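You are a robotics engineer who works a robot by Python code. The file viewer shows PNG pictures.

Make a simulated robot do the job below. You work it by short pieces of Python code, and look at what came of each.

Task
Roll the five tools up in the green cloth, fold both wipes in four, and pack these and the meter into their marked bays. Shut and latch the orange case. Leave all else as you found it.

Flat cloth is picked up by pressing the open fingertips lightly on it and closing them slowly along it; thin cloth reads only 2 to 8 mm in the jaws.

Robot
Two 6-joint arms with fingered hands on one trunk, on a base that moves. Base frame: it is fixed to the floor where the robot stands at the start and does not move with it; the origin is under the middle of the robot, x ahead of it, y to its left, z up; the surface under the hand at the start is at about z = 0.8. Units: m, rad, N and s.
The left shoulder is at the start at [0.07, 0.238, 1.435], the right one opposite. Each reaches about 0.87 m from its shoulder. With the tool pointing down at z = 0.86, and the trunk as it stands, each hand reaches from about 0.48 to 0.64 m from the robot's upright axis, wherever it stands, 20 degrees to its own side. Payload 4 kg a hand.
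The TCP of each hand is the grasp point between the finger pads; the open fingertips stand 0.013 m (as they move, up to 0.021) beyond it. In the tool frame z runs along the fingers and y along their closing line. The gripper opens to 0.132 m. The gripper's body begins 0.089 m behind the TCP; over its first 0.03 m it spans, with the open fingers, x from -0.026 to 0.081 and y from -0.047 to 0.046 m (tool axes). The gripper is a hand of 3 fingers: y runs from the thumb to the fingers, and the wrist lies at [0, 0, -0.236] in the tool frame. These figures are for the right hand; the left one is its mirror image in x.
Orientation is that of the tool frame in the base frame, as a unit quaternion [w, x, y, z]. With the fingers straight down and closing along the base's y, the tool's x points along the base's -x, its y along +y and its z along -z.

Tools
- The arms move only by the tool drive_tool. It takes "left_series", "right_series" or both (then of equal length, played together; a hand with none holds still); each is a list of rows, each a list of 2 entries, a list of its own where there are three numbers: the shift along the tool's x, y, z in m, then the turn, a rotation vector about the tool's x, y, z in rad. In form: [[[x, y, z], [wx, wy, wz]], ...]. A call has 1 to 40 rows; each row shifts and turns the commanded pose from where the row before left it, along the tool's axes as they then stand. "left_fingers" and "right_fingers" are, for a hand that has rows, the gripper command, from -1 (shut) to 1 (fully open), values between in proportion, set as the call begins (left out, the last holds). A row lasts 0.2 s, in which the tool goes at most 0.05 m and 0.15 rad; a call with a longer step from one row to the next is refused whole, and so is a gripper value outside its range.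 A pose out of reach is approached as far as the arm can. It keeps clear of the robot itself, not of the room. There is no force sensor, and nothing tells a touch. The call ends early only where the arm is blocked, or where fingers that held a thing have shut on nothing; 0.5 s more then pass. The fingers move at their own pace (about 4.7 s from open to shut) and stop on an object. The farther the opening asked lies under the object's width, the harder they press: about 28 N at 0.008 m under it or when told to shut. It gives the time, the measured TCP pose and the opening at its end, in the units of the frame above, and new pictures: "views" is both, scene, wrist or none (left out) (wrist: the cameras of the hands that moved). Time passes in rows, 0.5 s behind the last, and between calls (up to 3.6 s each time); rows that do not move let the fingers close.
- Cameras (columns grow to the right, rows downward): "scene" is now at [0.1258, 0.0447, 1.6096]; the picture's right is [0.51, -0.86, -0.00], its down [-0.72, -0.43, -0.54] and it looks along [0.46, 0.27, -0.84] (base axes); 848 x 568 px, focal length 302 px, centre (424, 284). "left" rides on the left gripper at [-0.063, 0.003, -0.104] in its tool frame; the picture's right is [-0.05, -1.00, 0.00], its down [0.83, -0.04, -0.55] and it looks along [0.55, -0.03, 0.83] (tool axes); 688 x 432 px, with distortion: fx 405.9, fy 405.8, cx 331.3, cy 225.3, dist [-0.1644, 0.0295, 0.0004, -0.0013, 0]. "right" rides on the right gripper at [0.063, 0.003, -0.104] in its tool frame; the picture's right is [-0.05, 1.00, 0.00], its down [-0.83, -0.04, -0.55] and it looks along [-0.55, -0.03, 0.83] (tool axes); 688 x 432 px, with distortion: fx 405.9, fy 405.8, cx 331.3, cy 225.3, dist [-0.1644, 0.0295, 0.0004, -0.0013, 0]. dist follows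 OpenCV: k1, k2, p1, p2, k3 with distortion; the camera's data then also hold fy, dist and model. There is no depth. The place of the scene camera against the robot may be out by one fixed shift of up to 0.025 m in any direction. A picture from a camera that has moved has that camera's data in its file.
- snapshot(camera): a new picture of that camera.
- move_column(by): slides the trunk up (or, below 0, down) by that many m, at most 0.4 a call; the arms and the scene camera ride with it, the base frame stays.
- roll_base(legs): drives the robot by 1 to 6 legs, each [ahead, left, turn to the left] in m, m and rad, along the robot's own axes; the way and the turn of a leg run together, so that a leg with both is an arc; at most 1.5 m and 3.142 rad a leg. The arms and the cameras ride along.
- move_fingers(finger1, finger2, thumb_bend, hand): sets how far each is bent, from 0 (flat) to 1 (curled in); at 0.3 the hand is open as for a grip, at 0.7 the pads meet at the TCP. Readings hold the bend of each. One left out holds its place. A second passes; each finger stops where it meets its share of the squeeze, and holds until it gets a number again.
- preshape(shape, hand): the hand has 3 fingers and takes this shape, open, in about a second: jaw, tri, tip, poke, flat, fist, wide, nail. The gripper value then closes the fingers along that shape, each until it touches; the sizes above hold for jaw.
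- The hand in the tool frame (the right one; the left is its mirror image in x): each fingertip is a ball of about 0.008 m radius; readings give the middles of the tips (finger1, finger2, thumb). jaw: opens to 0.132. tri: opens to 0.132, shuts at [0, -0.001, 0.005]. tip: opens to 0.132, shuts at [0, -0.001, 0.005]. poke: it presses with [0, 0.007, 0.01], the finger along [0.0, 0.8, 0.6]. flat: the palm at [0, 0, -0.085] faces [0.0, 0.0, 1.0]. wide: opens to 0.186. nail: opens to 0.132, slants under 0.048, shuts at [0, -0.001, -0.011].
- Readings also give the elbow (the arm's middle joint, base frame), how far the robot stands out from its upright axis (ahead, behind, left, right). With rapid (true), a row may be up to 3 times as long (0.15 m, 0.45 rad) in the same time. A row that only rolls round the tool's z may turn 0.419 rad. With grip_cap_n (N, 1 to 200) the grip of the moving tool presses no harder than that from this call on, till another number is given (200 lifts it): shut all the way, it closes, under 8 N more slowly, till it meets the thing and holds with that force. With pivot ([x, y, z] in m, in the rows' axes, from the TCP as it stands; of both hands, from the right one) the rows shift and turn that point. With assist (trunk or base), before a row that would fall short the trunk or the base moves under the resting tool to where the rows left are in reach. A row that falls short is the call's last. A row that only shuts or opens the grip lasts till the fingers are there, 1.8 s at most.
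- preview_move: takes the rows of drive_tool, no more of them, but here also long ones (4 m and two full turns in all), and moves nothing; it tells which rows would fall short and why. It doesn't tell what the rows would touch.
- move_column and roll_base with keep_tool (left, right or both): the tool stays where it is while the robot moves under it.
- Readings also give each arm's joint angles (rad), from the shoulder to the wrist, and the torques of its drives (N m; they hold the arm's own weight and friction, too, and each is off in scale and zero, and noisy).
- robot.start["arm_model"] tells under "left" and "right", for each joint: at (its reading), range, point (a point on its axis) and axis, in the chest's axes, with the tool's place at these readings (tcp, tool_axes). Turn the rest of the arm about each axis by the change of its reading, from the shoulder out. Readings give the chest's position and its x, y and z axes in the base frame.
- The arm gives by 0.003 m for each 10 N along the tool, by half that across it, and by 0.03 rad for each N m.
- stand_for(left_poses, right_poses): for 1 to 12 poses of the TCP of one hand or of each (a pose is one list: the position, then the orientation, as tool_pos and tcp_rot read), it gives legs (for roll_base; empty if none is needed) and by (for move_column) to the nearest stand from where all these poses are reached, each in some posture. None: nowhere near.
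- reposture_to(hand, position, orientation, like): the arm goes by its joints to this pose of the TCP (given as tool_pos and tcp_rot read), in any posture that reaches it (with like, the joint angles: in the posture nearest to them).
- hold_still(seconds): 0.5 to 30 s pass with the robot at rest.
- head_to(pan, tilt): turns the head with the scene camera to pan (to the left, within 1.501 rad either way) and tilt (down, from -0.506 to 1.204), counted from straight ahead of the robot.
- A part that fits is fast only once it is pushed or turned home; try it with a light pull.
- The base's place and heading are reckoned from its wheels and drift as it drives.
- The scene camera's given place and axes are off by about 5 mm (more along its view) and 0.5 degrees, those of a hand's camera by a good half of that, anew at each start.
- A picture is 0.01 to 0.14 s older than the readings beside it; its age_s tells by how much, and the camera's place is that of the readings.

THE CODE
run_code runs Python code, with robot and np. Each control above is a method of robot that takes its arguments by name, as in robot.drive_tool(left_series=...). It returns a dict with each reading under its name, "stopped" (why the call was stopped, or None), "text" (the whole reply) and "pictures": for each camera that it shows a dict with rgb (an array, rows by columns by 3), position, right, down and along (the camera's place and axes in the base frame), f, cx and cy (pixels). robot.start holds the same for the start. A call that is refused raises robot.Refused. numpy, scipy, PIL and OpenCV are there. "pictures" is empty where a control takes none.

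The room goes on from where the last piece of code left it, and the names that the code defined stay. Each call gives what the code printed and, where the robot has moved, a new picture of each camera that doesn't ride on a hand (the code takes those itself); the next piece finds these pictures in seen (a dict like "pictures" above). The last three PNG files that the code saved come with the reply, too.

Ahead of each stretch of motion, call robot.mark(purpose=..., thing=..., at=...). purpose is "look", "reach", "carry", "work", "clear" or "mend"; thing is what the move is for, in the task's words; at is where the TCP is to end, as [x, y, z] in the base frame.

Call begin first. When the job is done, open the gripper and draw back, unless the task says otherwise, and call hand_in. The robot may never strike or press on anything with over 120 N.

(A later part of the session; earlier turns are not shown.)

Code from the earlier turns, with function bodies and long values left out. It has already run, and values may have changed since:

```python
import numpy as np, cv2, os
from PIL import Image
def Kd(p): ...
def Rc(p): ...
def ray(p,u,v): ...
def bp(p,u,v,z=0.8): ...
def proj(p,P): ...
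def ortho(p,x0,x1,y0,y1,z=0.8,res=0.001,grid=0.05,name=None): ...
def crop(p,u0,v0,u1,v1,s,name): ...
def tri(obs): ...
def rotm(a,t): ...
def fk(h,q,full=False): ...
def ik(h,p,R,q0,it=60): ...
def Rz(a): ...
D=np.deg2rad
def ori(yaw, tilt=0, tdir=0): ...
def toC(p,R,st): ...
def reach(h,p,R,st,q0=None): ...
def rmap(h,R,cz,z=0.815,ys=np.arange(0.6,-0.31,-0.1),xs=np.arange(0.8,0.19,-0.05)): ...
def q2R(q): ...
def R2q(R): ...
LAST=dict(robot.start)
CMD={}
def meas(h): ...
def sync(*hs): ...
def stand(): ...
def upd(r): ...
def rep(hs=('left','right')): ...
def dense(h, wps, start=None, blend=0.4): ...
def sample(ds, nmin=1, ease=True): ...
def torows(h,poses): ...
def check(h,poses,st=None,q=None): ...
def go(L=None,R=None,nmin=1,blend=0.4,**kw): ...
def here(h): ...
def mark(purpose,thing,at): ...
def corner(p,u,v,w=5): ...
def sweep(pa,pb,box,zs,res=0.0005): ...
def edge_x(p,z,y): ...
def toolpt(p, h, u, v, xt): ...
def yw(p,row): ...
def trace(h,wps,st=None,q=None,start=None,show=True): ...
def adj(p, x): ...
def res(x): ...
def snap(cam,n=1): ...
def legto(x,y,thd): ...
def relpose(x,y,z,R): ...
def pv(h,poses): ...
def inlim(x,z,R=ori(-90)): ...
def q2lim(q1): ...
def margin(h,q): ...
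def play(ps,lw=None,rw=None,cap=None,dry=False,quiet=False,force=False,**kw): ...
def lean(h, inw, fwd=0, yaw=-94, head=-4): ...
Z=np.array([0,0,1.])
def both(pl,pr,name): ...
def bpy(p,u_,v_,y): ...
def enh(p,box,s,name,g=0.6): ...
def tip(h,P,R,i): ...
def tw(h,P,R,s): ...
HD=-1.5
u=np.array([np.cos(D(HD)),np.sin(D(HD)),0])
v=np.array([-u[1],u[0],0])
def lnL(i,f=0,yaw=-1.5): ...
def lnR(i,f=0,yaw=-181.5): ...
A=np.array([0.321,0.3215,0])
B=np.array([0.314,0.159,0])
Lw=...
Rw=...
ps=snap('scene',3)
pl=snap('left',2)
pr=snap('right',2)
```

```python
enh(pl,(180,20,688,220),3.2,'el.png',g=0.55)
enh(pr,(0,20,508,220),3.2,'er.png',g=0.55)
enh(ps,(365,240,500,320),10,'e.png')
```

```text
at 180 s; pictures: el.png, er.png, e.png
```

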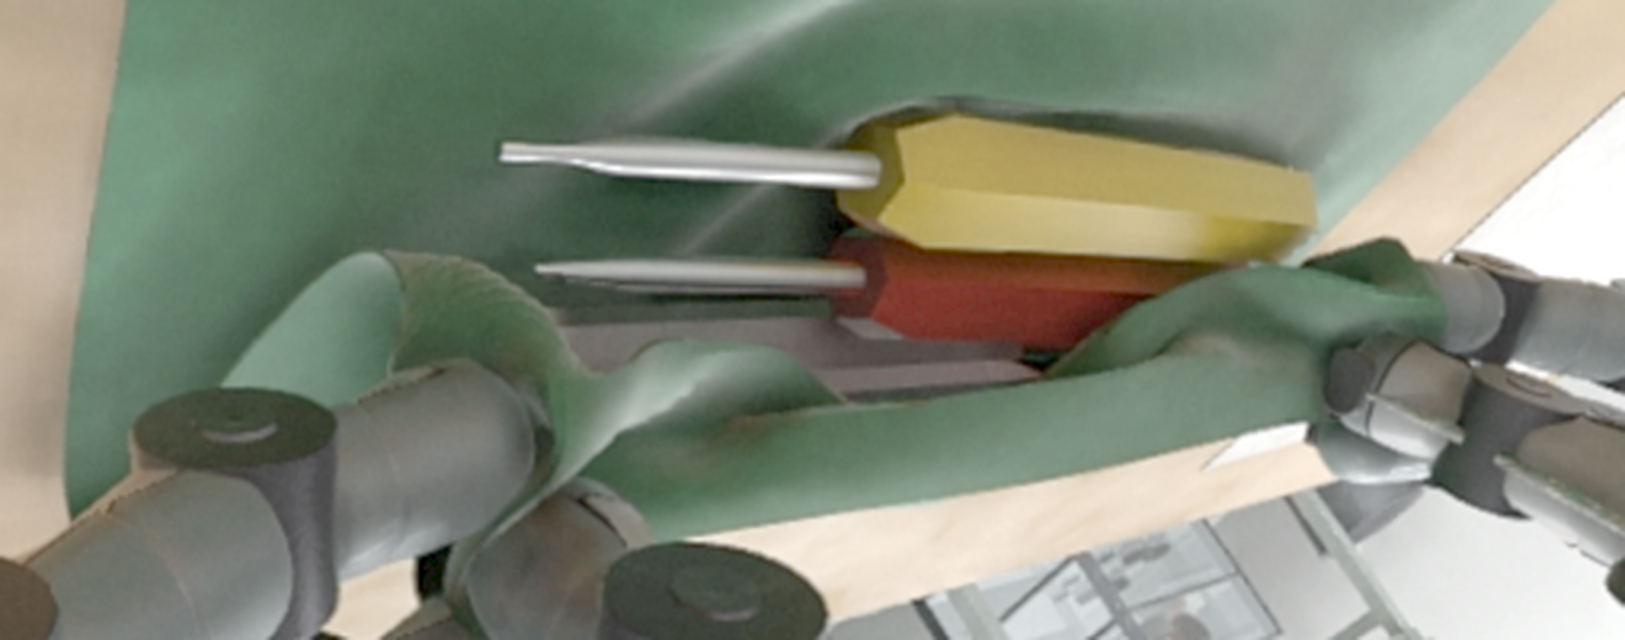

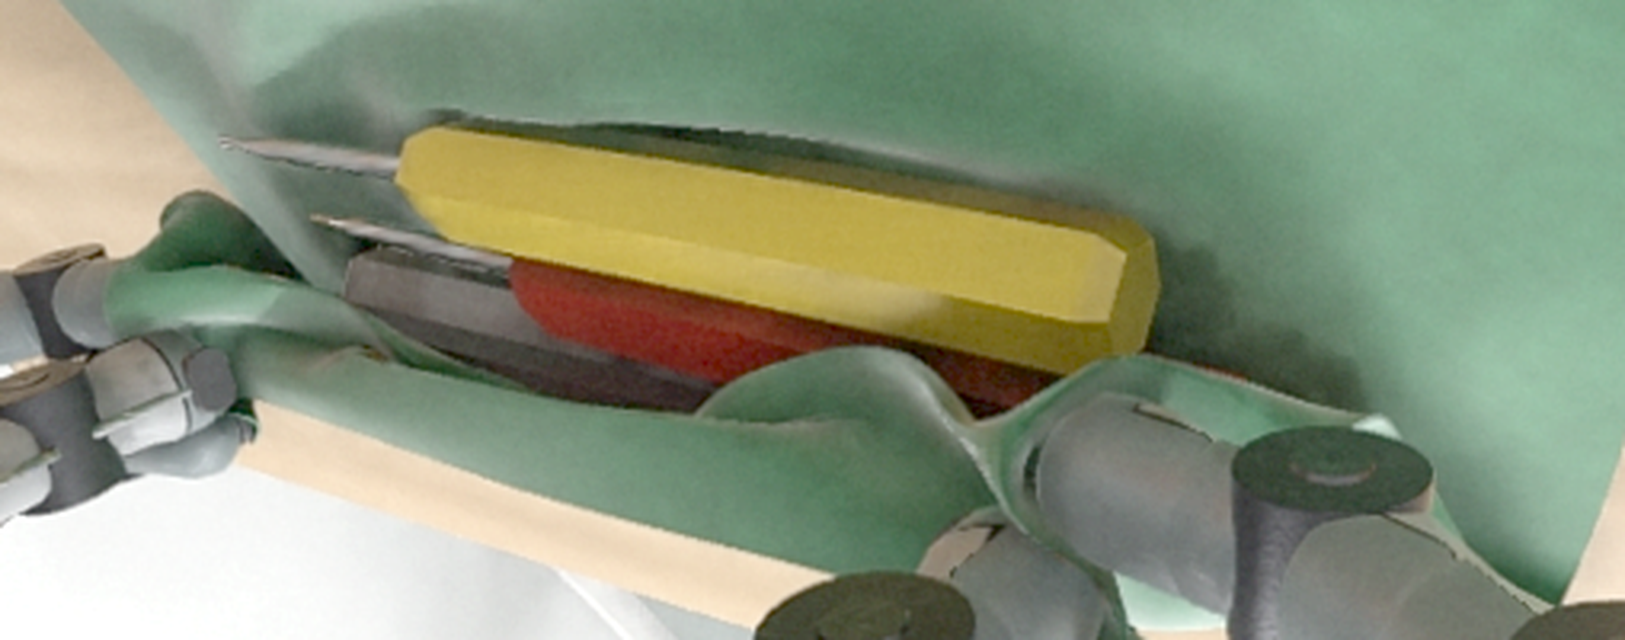

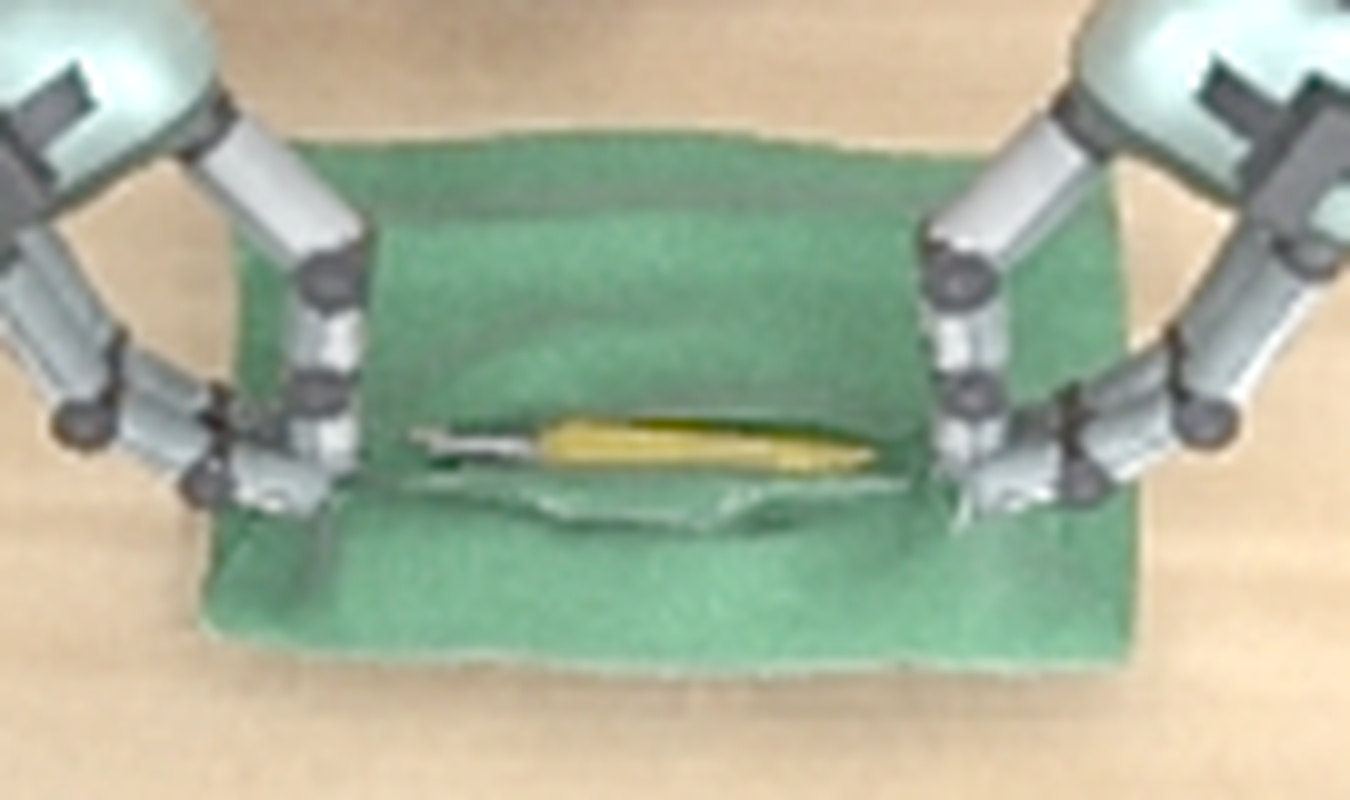

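```python
def L_(x,y): return (pl,180+x/3.2,20+y/3.2)
def R_(x,y): return (pr,x/3.2,20+y/3.2)
def S_(x,y): return (ps,365+x/10-0.5,240+y/10-0.5)
print('ytip',tri([L_(500,152),R_(220,143)]))
print('rtip',tri([L_(537,269),R_(312,217)]))
print('yellow handle right end top',tri([L_(1316,218),R_(1105,322)]))
print('yellow far top vertex left', tri([L_(905,187),R_(420,200)]))
for n,(x,y) in dict(pocketL=(205,620),pocketM=(680,672),pocketR=(1130,660),edgeM=(640,522),foldM=(640,475),yfar=(640,420)).items():
    print(n,[bp(*S_(x,y),z).round(4) for z in (0.81,0.825,0.84)])
```

```text
ytip (array([0.43798007, 0.31493029, 0.80770185]), [array([-0. , -0.6]), array([0. , 0.4])])
rtip (array([0.42165241, 0.30580832, 0.80840284]), [array([-0.1, -1.3]), array([-0. ,  0.9])])
yellow handle right end top (array([0.42164795, 0.15445049, 0.81503544]), [array([0. , 0.3]), array([ 0.1, -0.5])])
yellow far top vertex left (array([0.43145384, 0.25942929, 0.81244747]), [array([0.1, 1.7]), array([-0. , -1.5])])
pocketL [array([0.3791, 0.3434, 0.81  ]), array([0.3726, 0.3415, 0.825 ]), array([0.366 , 0.3396, 0.84  ])]
pocketM [array([0.3609, 0.2188, 0.81  ]), array([0.3548, 0.2194, 0.825 ]), array([0.3486, 0.22  , 0.84  ])]
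pocketR [array([0.3611, 0.1008, 0.81  ]), array([0.355 , 0.1038, 0.825 ]), array([0.3488, 0.1069, 0.84  ])]
edgeM [array([0.4046, 0.2278, 0.81  ]), array([0.3975, 0.2282, 0.825 ]), array([0.3904, 0.2286, 0.84  ])]
foldM [array([0.4186, 0.2273, 0.81  ]), array([0.4112, 0.2277, 0.825 ]), array([0.4039, 0.2282, 0.84  ])]
yfar [array([0.4353, 0.2267, 0.81  ]), array([0.4276, 0.2272, 0.825 ]), array([0.4199, 0.2276, 0.84  ])]
at 180 s; pictures: none, as the robot has not moved
```

```python
mark('work','green cloth',[0.427,0.333,0.841])
go(L=[([0.427,0.333,0.841],lnL(29,-32),0.006)],R=[([0.419,0.143,0.841],lnR(29,-32),0.006)])
ps=snap('scene',3); pl=snap('left',2); pr=snap('right',2)
enh(pl,(180,20,688,220),3.2,'el.png',g=0.55)
enh(pr,(0,20,508,220),3.2,'er.png',g=0.55)
enh(ps,(365,240,500,320),10,'e.png')
```

```text
t 180.8 stopped None base [-0.0722, 0.2504, -0.031] cz 1.3754
left [0.4262 0.3303 0.8408] err mm [-0.8 -2.7 -0.2] rot [-0.3 -0.6  0. ] w 0.0 bend [0.71, 0.72, 0.7] 
   tips [[-0.0119, 0.0052, 0.0058], [0.0124, 0.0016, 0.0046], [0.0, -0.0067, 0.005]] 
   q [0.881, -0.049, 0.0, 0.194, 0.504, -1.592, 1.634] tq [12.21, 2.25, -0.91, 4.59, -0.35, -0.37, 0.0]
right [0.4191 0.1447 0.8407] err mm [ 0.1  1.7 -0.3] rot [ 0.3 -0.2 -0.2] w 0.0 bend [0.7, 0.72, 0.7] 
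   tips [[0.0123, 0.0063, 0.0056], [-0.012, 0.0024, 0.0045], [-0.0007, -0.0049, 0.0052]] 
   q [0.925, -0.044, 0.0, 0.103, 0.506, -1.557, 1.613] tq [25.99, 1.65, -0.08, 3.66, -0.35, -0.33, -0.01]
at 181 s; pictures: scene, el.png, er.png, e.png
```

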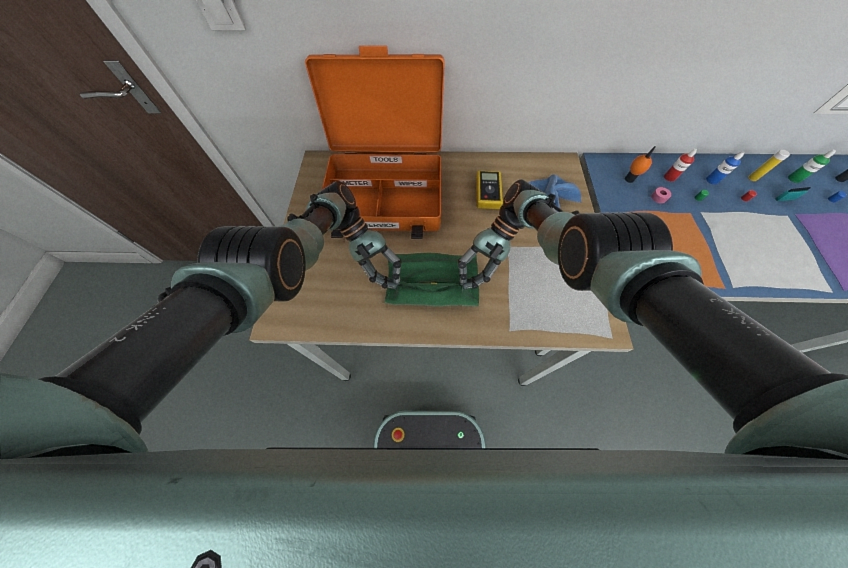

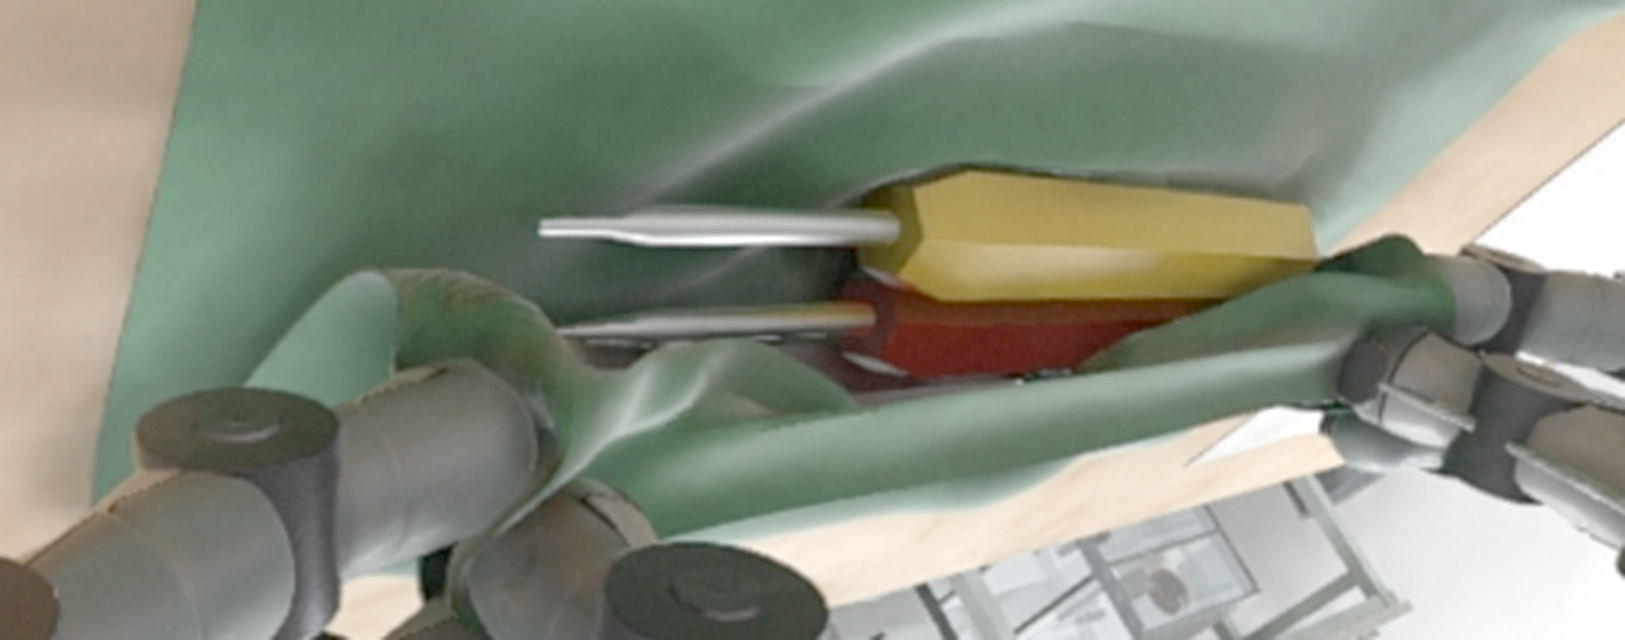

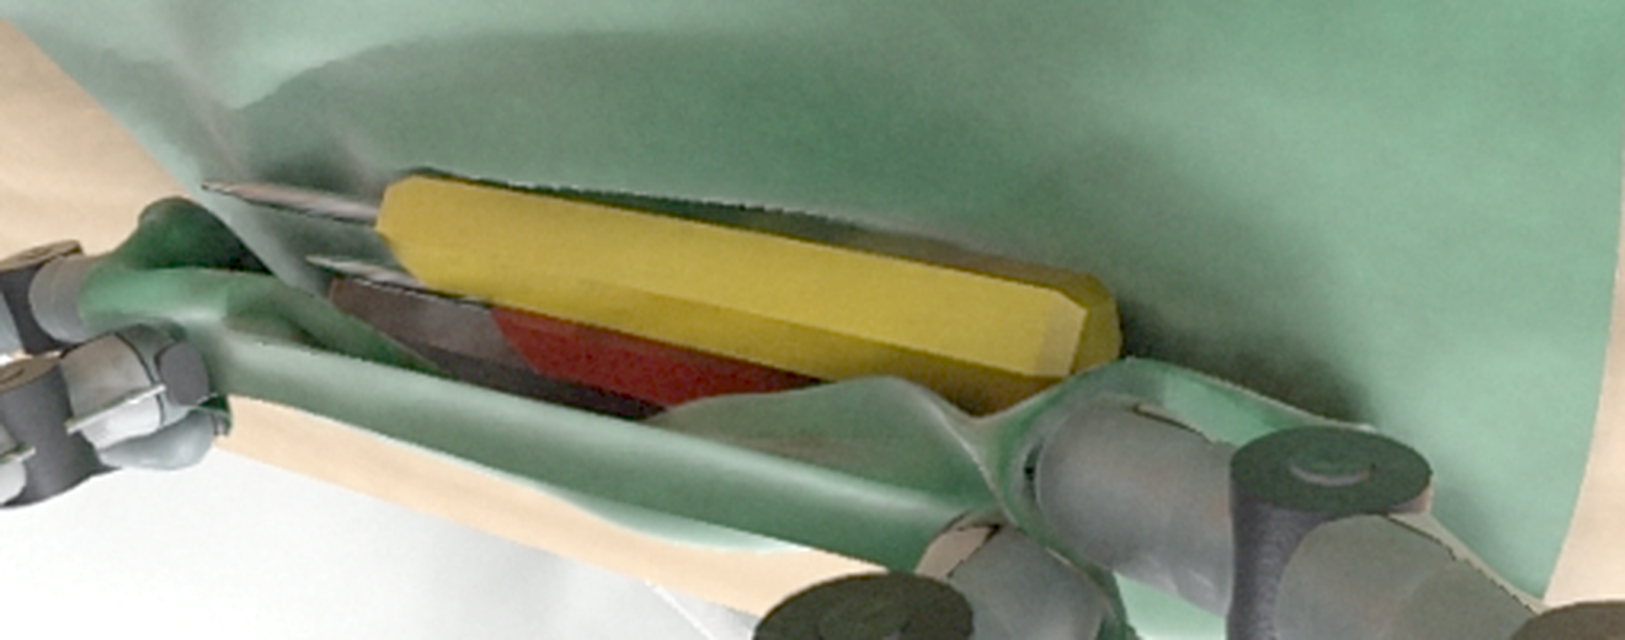

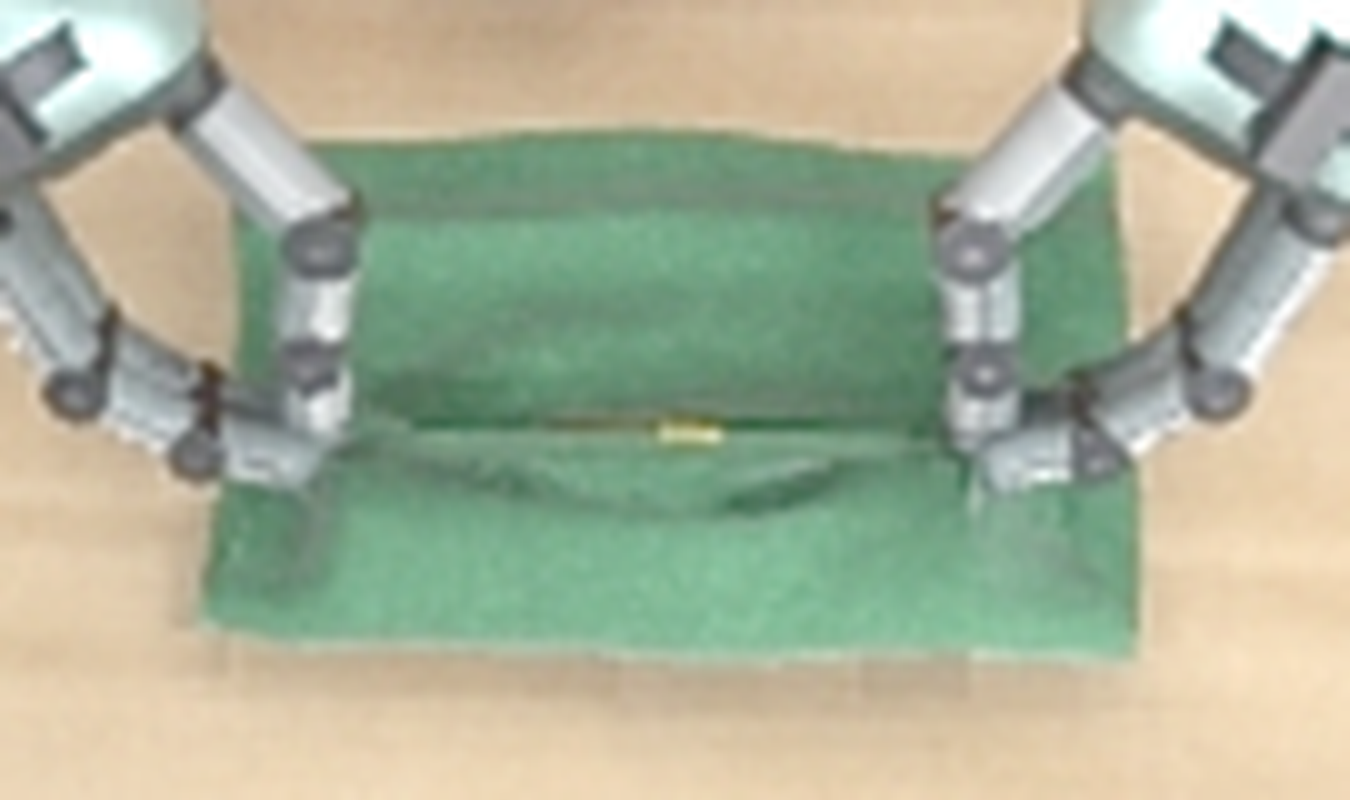

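```python
mark('clear','green cloth',[0.41,0.40,0.93])
go(L=[([0.426,0.331,0.842],lnL(29,-32),0.002)],R=[([0.419,0.145,0.842],lnR(29,-32),0.002)],lw=0.032,rw=0.032,nmin=5,quiet=True)
pl=snap('left',1); pr=snap('right',1)
go(L=[([0.431,0.340,0.868],lnL(29,-28),0.015),([0.42,0.385,0.92],lnL(25,-10),0.035)],R=[([0.424,0.136,0.868],lnR(29,-28),0.015),([0.41,0.09,0.92],lnR(25,-10),0.035)])
ps=snap('scene',3); pl=snap('left',2); pr=snap('right',2)
both(pl,pr,'both.png')
enh(ps,(365,240,500,320),10,'e.png')
```

```text
t 184.6 stopped None base [-0.0722, 0.2504, -0.031] cz 1.3756
left [0.4174 0.385  0.9202] err mm [-2.6  0.   0.2] rot [-0.2 -0.6  0. ] w 0.033 bend [0.6, 0.6, 0.6] 
   tips [[-0.0124, 0.0245, 0.0049], [0.0121, 0.0239, 0.005], [0.0, -0.0254, 0.0035]] 
   q [0.333, 0.023, 0.0, 1.492, 0.496, -1.944, 1.756] tq [8.15, -0.7, -0.84, 6.42, 0.43, -0.09, 0.02]
right [0.4083 0.0901 0.9206] err mm [-1.7  0.1  0.6] rot [ 0.1 -0.2 -0.1] w 0.032 bend [0.6, 0.6, 0.61] 
   tips [[0.0124, 0.0233, 0.0048], [-0.0126, 0.0244, 0.0057], [0.0006, -0.0248, 0.0043]] 
   q [0.335, 0.031, 0.0, 1.491, 0.504, -1.95, 1.756] tq [17.27, -0.16, 0.17, 5.05, 0.29, -0.09, -0.06]
at 185 s; pictures: scene, both.png, e.png
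```

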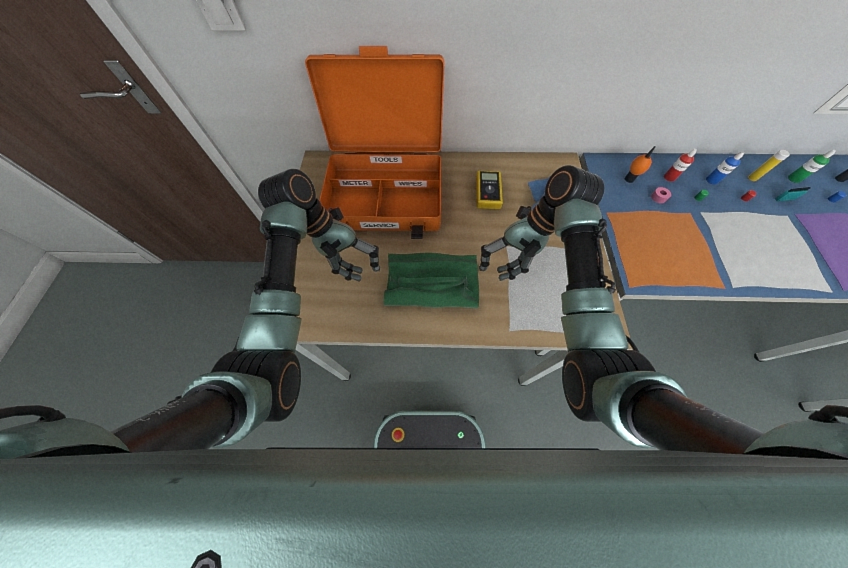

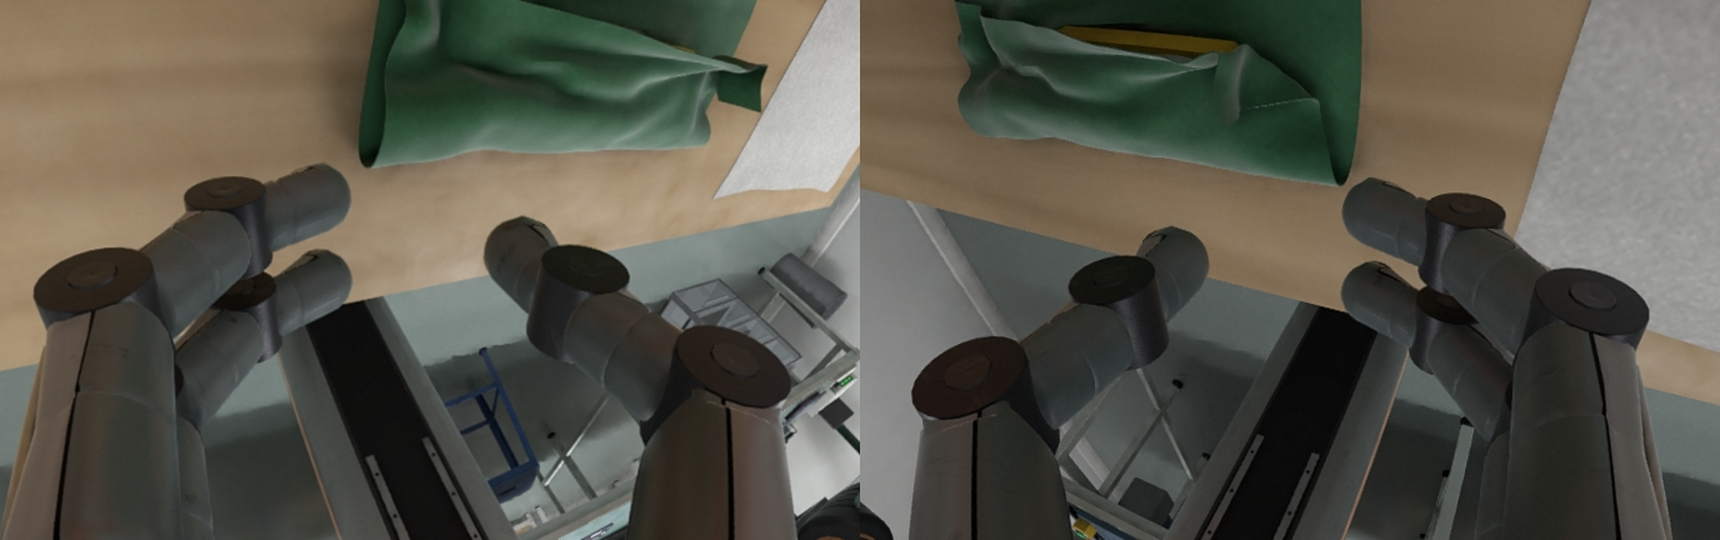

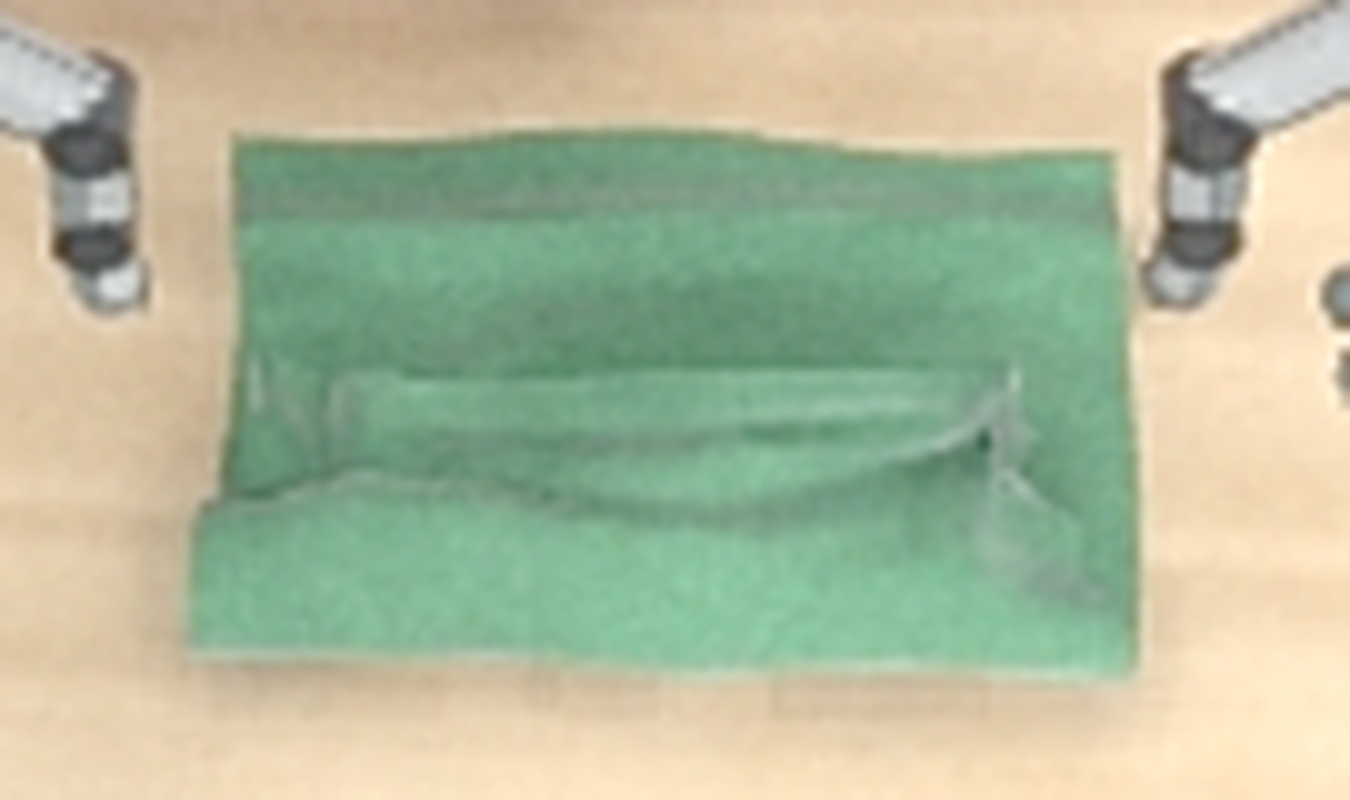

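```python
enh(pl,(260,0,688,170),4,'el.png',g=0.55)
enh(pr,(40,0,468,170),4,'er.png',g=0.55)
ortho(ps,0.30,0.58,0.04,0.42,z=0.82,res=0.0003,grid=0.05,name='o.png')
```

```text
at 185 s; pictures: el.png, er.png, o.png
```

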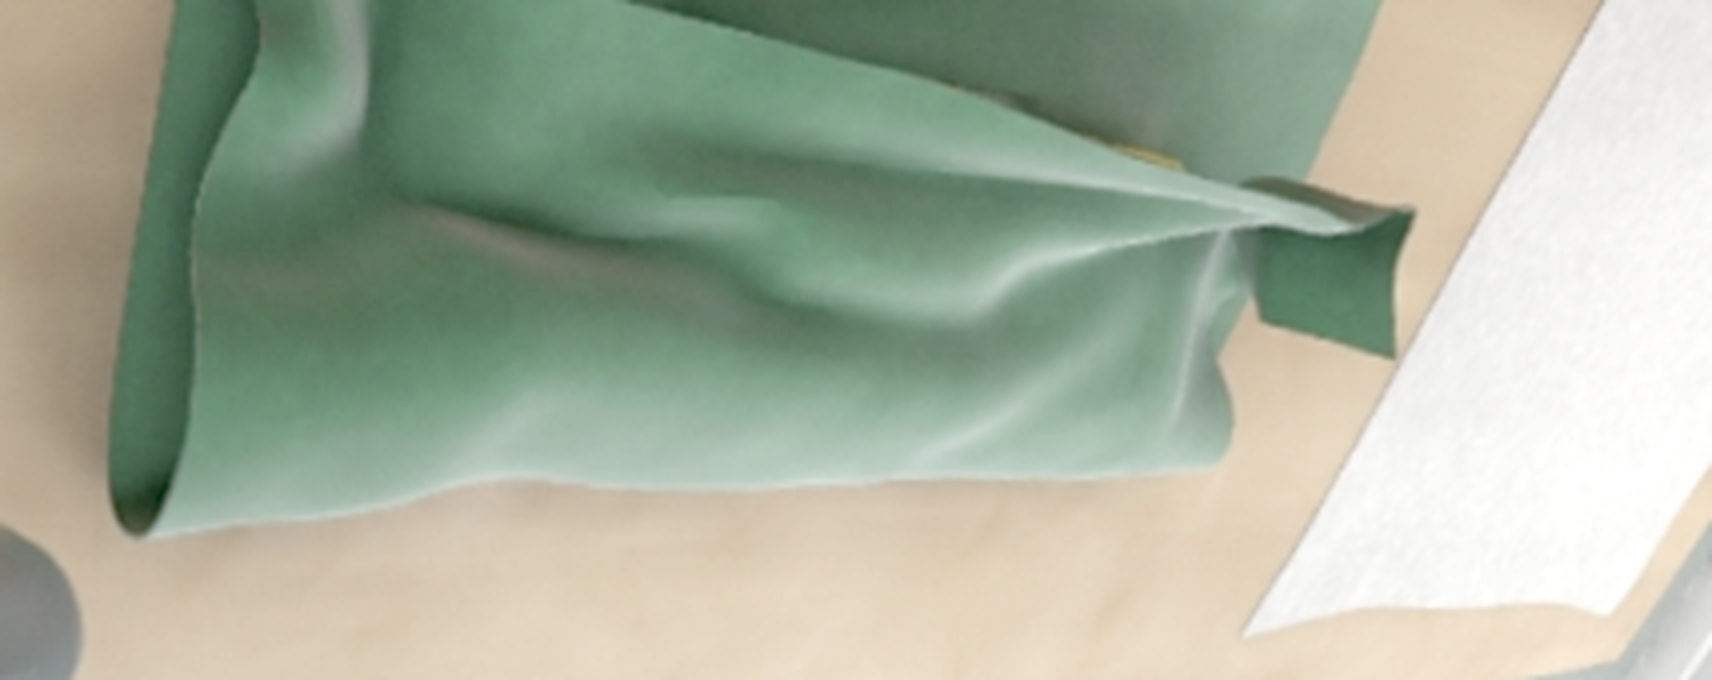

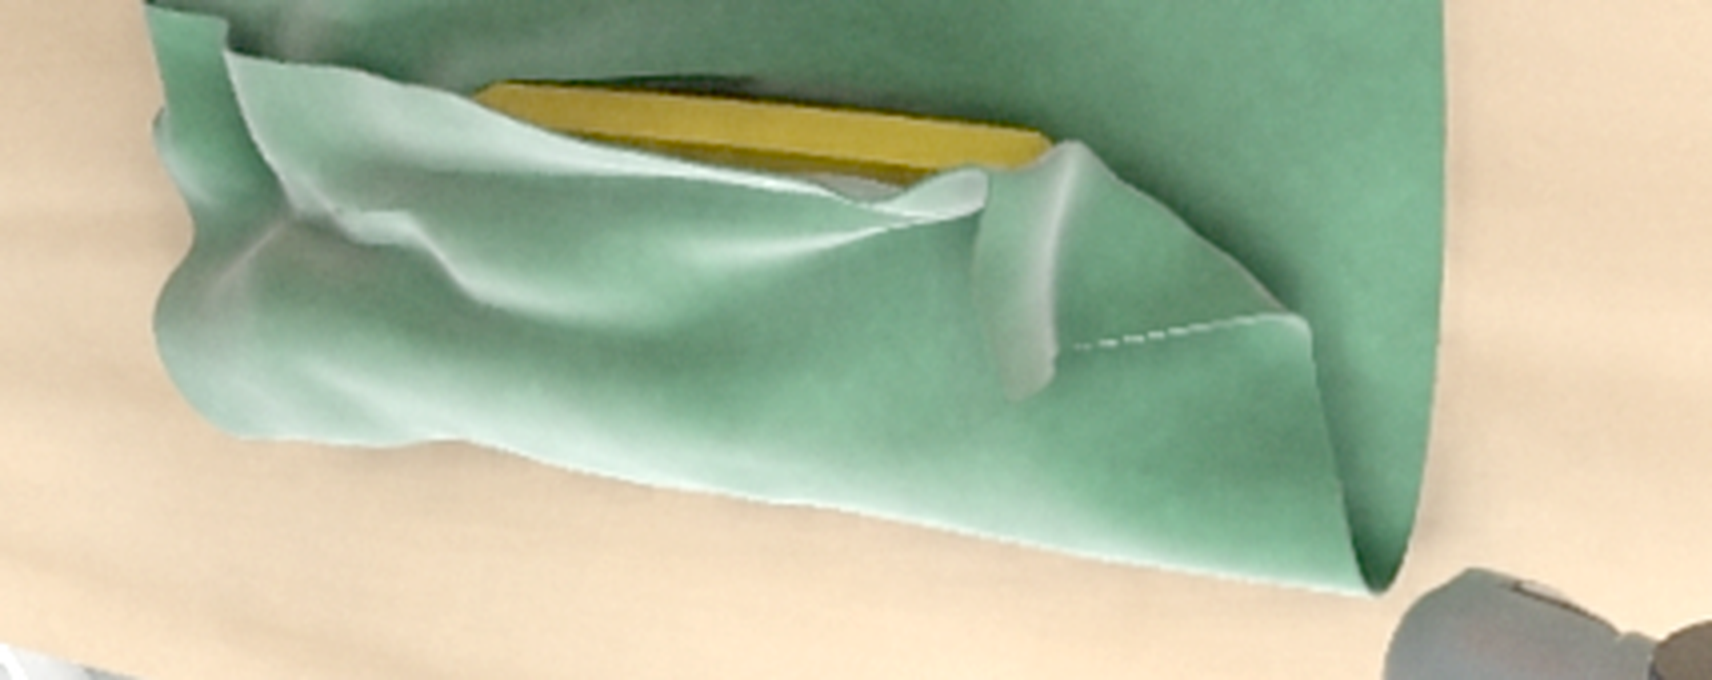

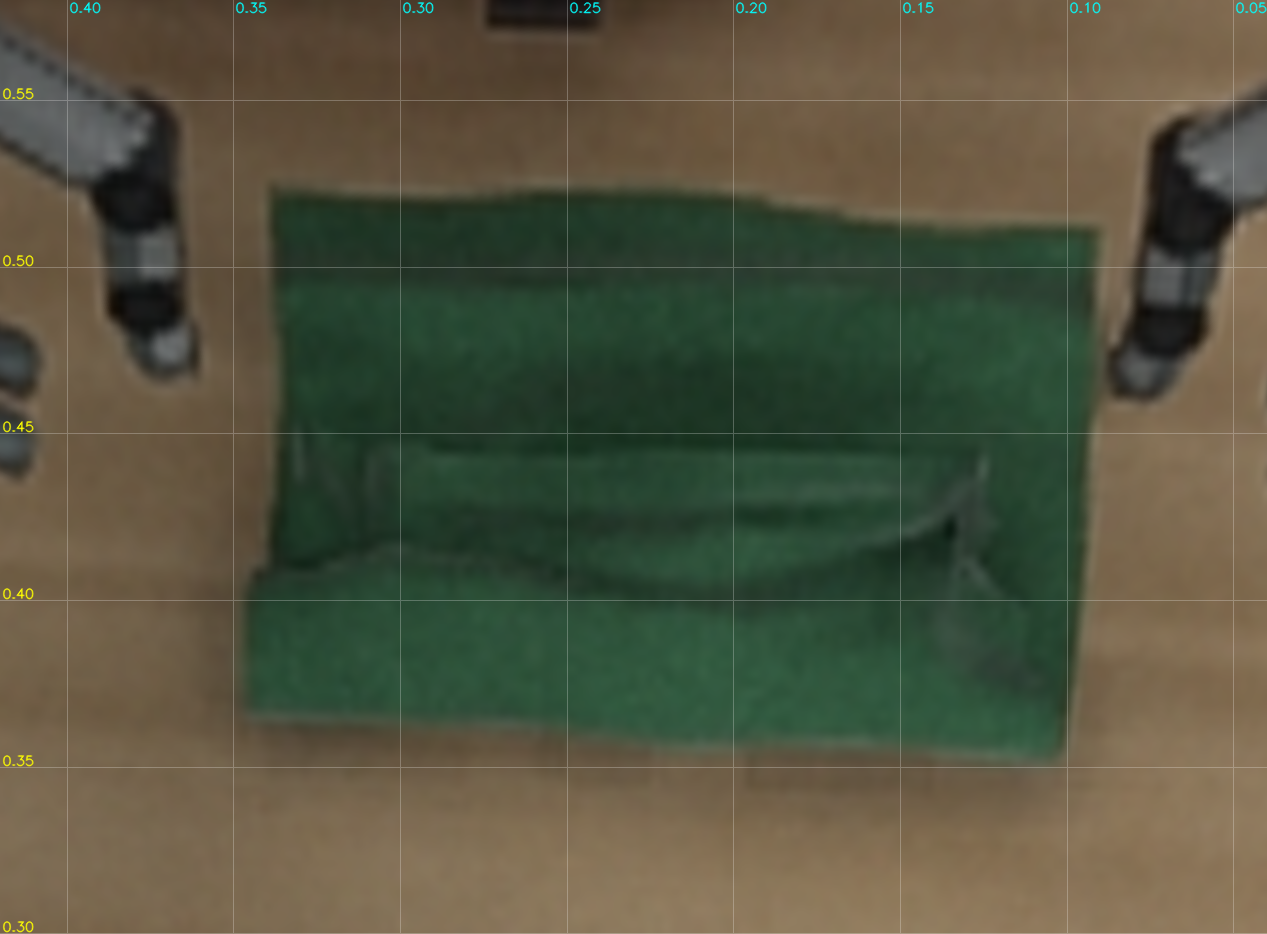

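```python
st=stand(); print(st)
G=np.array([0.398,0.235,0.817])
for cz in (1.3756,1.30,1.43):
  for inw in (0,8,12,16,20,24):
    q,e=reach('right',G,lean('right',inw,0,-94),(st[0],st[1],st[2],cz)); print(cz,inw,round(e,4),round(margin('right',q),3),q.round(2))
print()
for th in (14,18,22,26):
    s2=(st[0],st[1],D(th),st[3]); q,e=reach('right',G,ori(-94),s2); print('rot',th,round(e,4),round(margin('right',q),3),q.round(2))
for y in (0.38,0.41,0.44):
    s2=(st[0],y,st[2],st[3]); q,e=reach('right',G,ori(-94),s2); print('y',y,round(e,4),round(margin('right',q),3),q.round(2))
```

```text
(-0.0668, 0.2527, -0.031, 1.3756)
1.3756 0 0.0935 -0.227 [ 0.23 -0.4   0.    1.2  -0.52 -1.48  0.22]
1.3756 8 0.0495 -0.227 [ 0.21 -0.4   0.    1.26 -0.32 -1.47  0.17]
1.3756 12 0.0254 -0.227 [ 0.2  -0.4   0.    1.28 -0.22 -1.47  0.14]
1.3756 16 0.0002 -0.227 [ 0.19 -0.4   0.    1.3  -0.12 -1.47  0.12]
1.3756 20 0.0 -0.192 [ 0.18 -0.37  0.    1.31 -0.01 -1.47  0.1 ]
1.3756 24 0.0 -0.155 [ 0.18 -0.33  0.    1.31  0.09 -1.46  0.08]
1.3 0 0.1633 -0.227 [ 0.2  -0.4   0.    1.47 -0.64 -1.69  0.1 ]
1.3 8 0.1125 -0.227 [ 0.19 -0.4   0.    1.51 -0.43 -1.7   0.09]
1.3 12 0.0853 -0.227 [ 0.18 -0.4   0.    1.53 -0.32 -1.7   0.09]
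1.3 16 0.0572 -0.227 [ 0.17 -0.4   0.    1.54 -0.2  -1.69  0.09]
1.3 20 0.0286 -0.227 [ 0.17 -0.4   0.    1.55 -0.09 -1.69  0.1 ]
1.3 24 0.0 -0.227 [ 0.16 -0.4   0.    1.55  0.02 -1.69  0.1 ]
1.43 0 0.0437 -0.227 [ 0.3  -0.4   0.    0.93 -0.45 -1.3   0.32]
1.43 8 0.0037 -0.227 [ 0.26 -0.4   0.    1.02 -0.26 -1.29  0.22]
1.43 12 0.0 -0.203 [ 0.25 -0.38  0.    1.05 -0.17 -1.29  0.18]
1.43 16 0.0 -0.173 [ 0.24 -0.35  0.    1.07 -0.06 -1.29  0.14]
1.43 20 0.0 -0.142 [ 0.23 -0.32  0.    1.08  0.04 -1.28  0.1 ]
1.43 24 0.0 -0.11 [ 0.23 -0.28  0.    1.08  0.15 -1.28  0.06]

rot 14 0.0 -0.118 [ 0.11 -0.29  0.    1.48 -0.29 -1.6   0.34]
rot 18 0.0001 -0.046 [ 0.07 -0.22  0.    1.55 -0.22 -1.62  0.39]
rot 22 0.0 0.031 [ 0.03 -0.14  0.    1.61 -0.14 -1.64  0.45]
rot 26 0.0 0.115 [-0.02 -0.06  0.    1.67 -0.06 -1.66  0.52]
y 0.38 0.0001 -0.095 [ 0.18 -0.27  0.    1.39 -0.27 -1.58  0.09]
y 0.41 0.0 -0.023 [ 0.18 -0.2   0.    1.42 -0.19 -1.6   0.07]
y 0.44 0.0 0.052 [ 0.18 -0.12  0.    1.43 -0.12 -1.62  0.06]
at 185 s; pictures: none, as the robot has not moved
```

```python
mark('reach','tools under the green cloth',[0.398,0.235,0.817])
r=upd(robot.roll_base(legs=[[0,0,float(D(24)-LAST['robot x, y, heading'][2])]])); sync(); print(r['stopped'],LAST['robot x, y, heading'])
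print(CMD['right'][0],CMD['left'][0])
go(R=[([0.40,0.232,0.895],ori(-94),0.03)],rw=0.098,dry=True)
```

```text
None [-0.0723, 0.2551, 0.417]
[0.4315 0.3127 0.9207] [0.3123 0.5815 0.9205]
right 11 rows; margin, ik err, q (np.float64(0.0), np.float64(0.0012), array([ 0.04, -0.11,  0.  ,  1.86, -0.12, -1.9 ,  0.45]))
every row is in reach
right fingertips at the last pose, as now bent (base frame): [[0.424, 0.243, 0.89], [0.423, 0.219, 0.89], [0.375, 0.234, 0.891]]
at 186 s; pictures: scene
```

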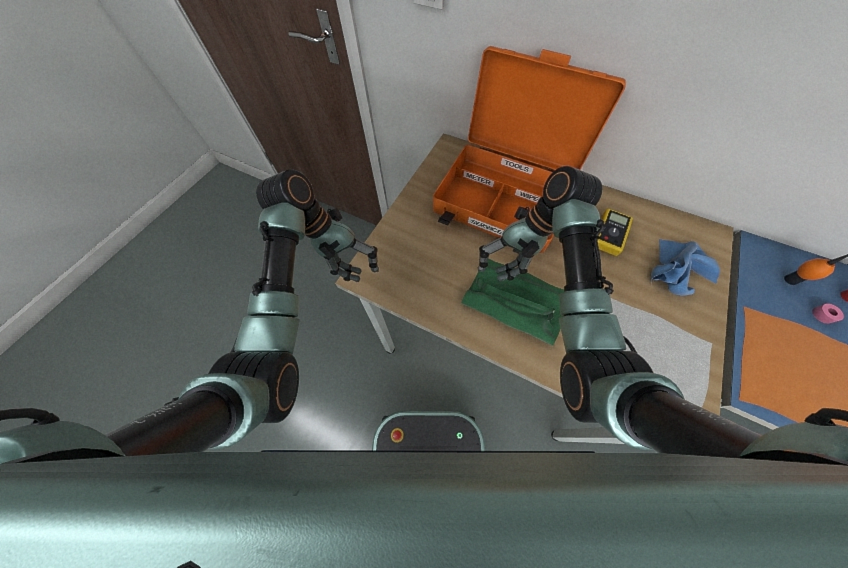

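```python
pr0=snap('right',2); ps0=snap('scene',3)
go(R=[([0.40,0.232,0.885],ori(-94),0.03)],rw=0.098)
pr=snap('right',3); ps=snap('scene',3)
ortho(ps0,0.30,0.58,0.04,0.42,z=0.82,res=0.0004,grid=0.05,name='o.png')
enh(pr,(0,0,688,432),2.2,'er.png',g=0.6)
ortho(pr,0.32,0.50,0.08,0.32,z=0.812,res=0.00025,grid=0.02,name='o2.png')
```

```text
t 188.9 stopped None base [-0.0723, 0.2551, 0.417] cz 1.3756
right [0.3999 0.2328 0.8854] err mm [-0.1  0.8  0.4] rot [-0.   0.   0.1] w 0.0976 bend [0.4, 0.41, 0.4] 
   tips [[0.0116, 0.0568, 0.0057], [-0.0125, 0.0559, 0.0048], [0.0001, -0.0582, 0.0047]] 
   q [0.031, -0.105, 0.0, 1.841, -0.108, -1.869, 0.459] tq [12.28, -1.36, 0.13, 5.44, -0.03, 0.04, -0.04]
at 189 s; pictures: scene, o.png, er.png, o2.png
```

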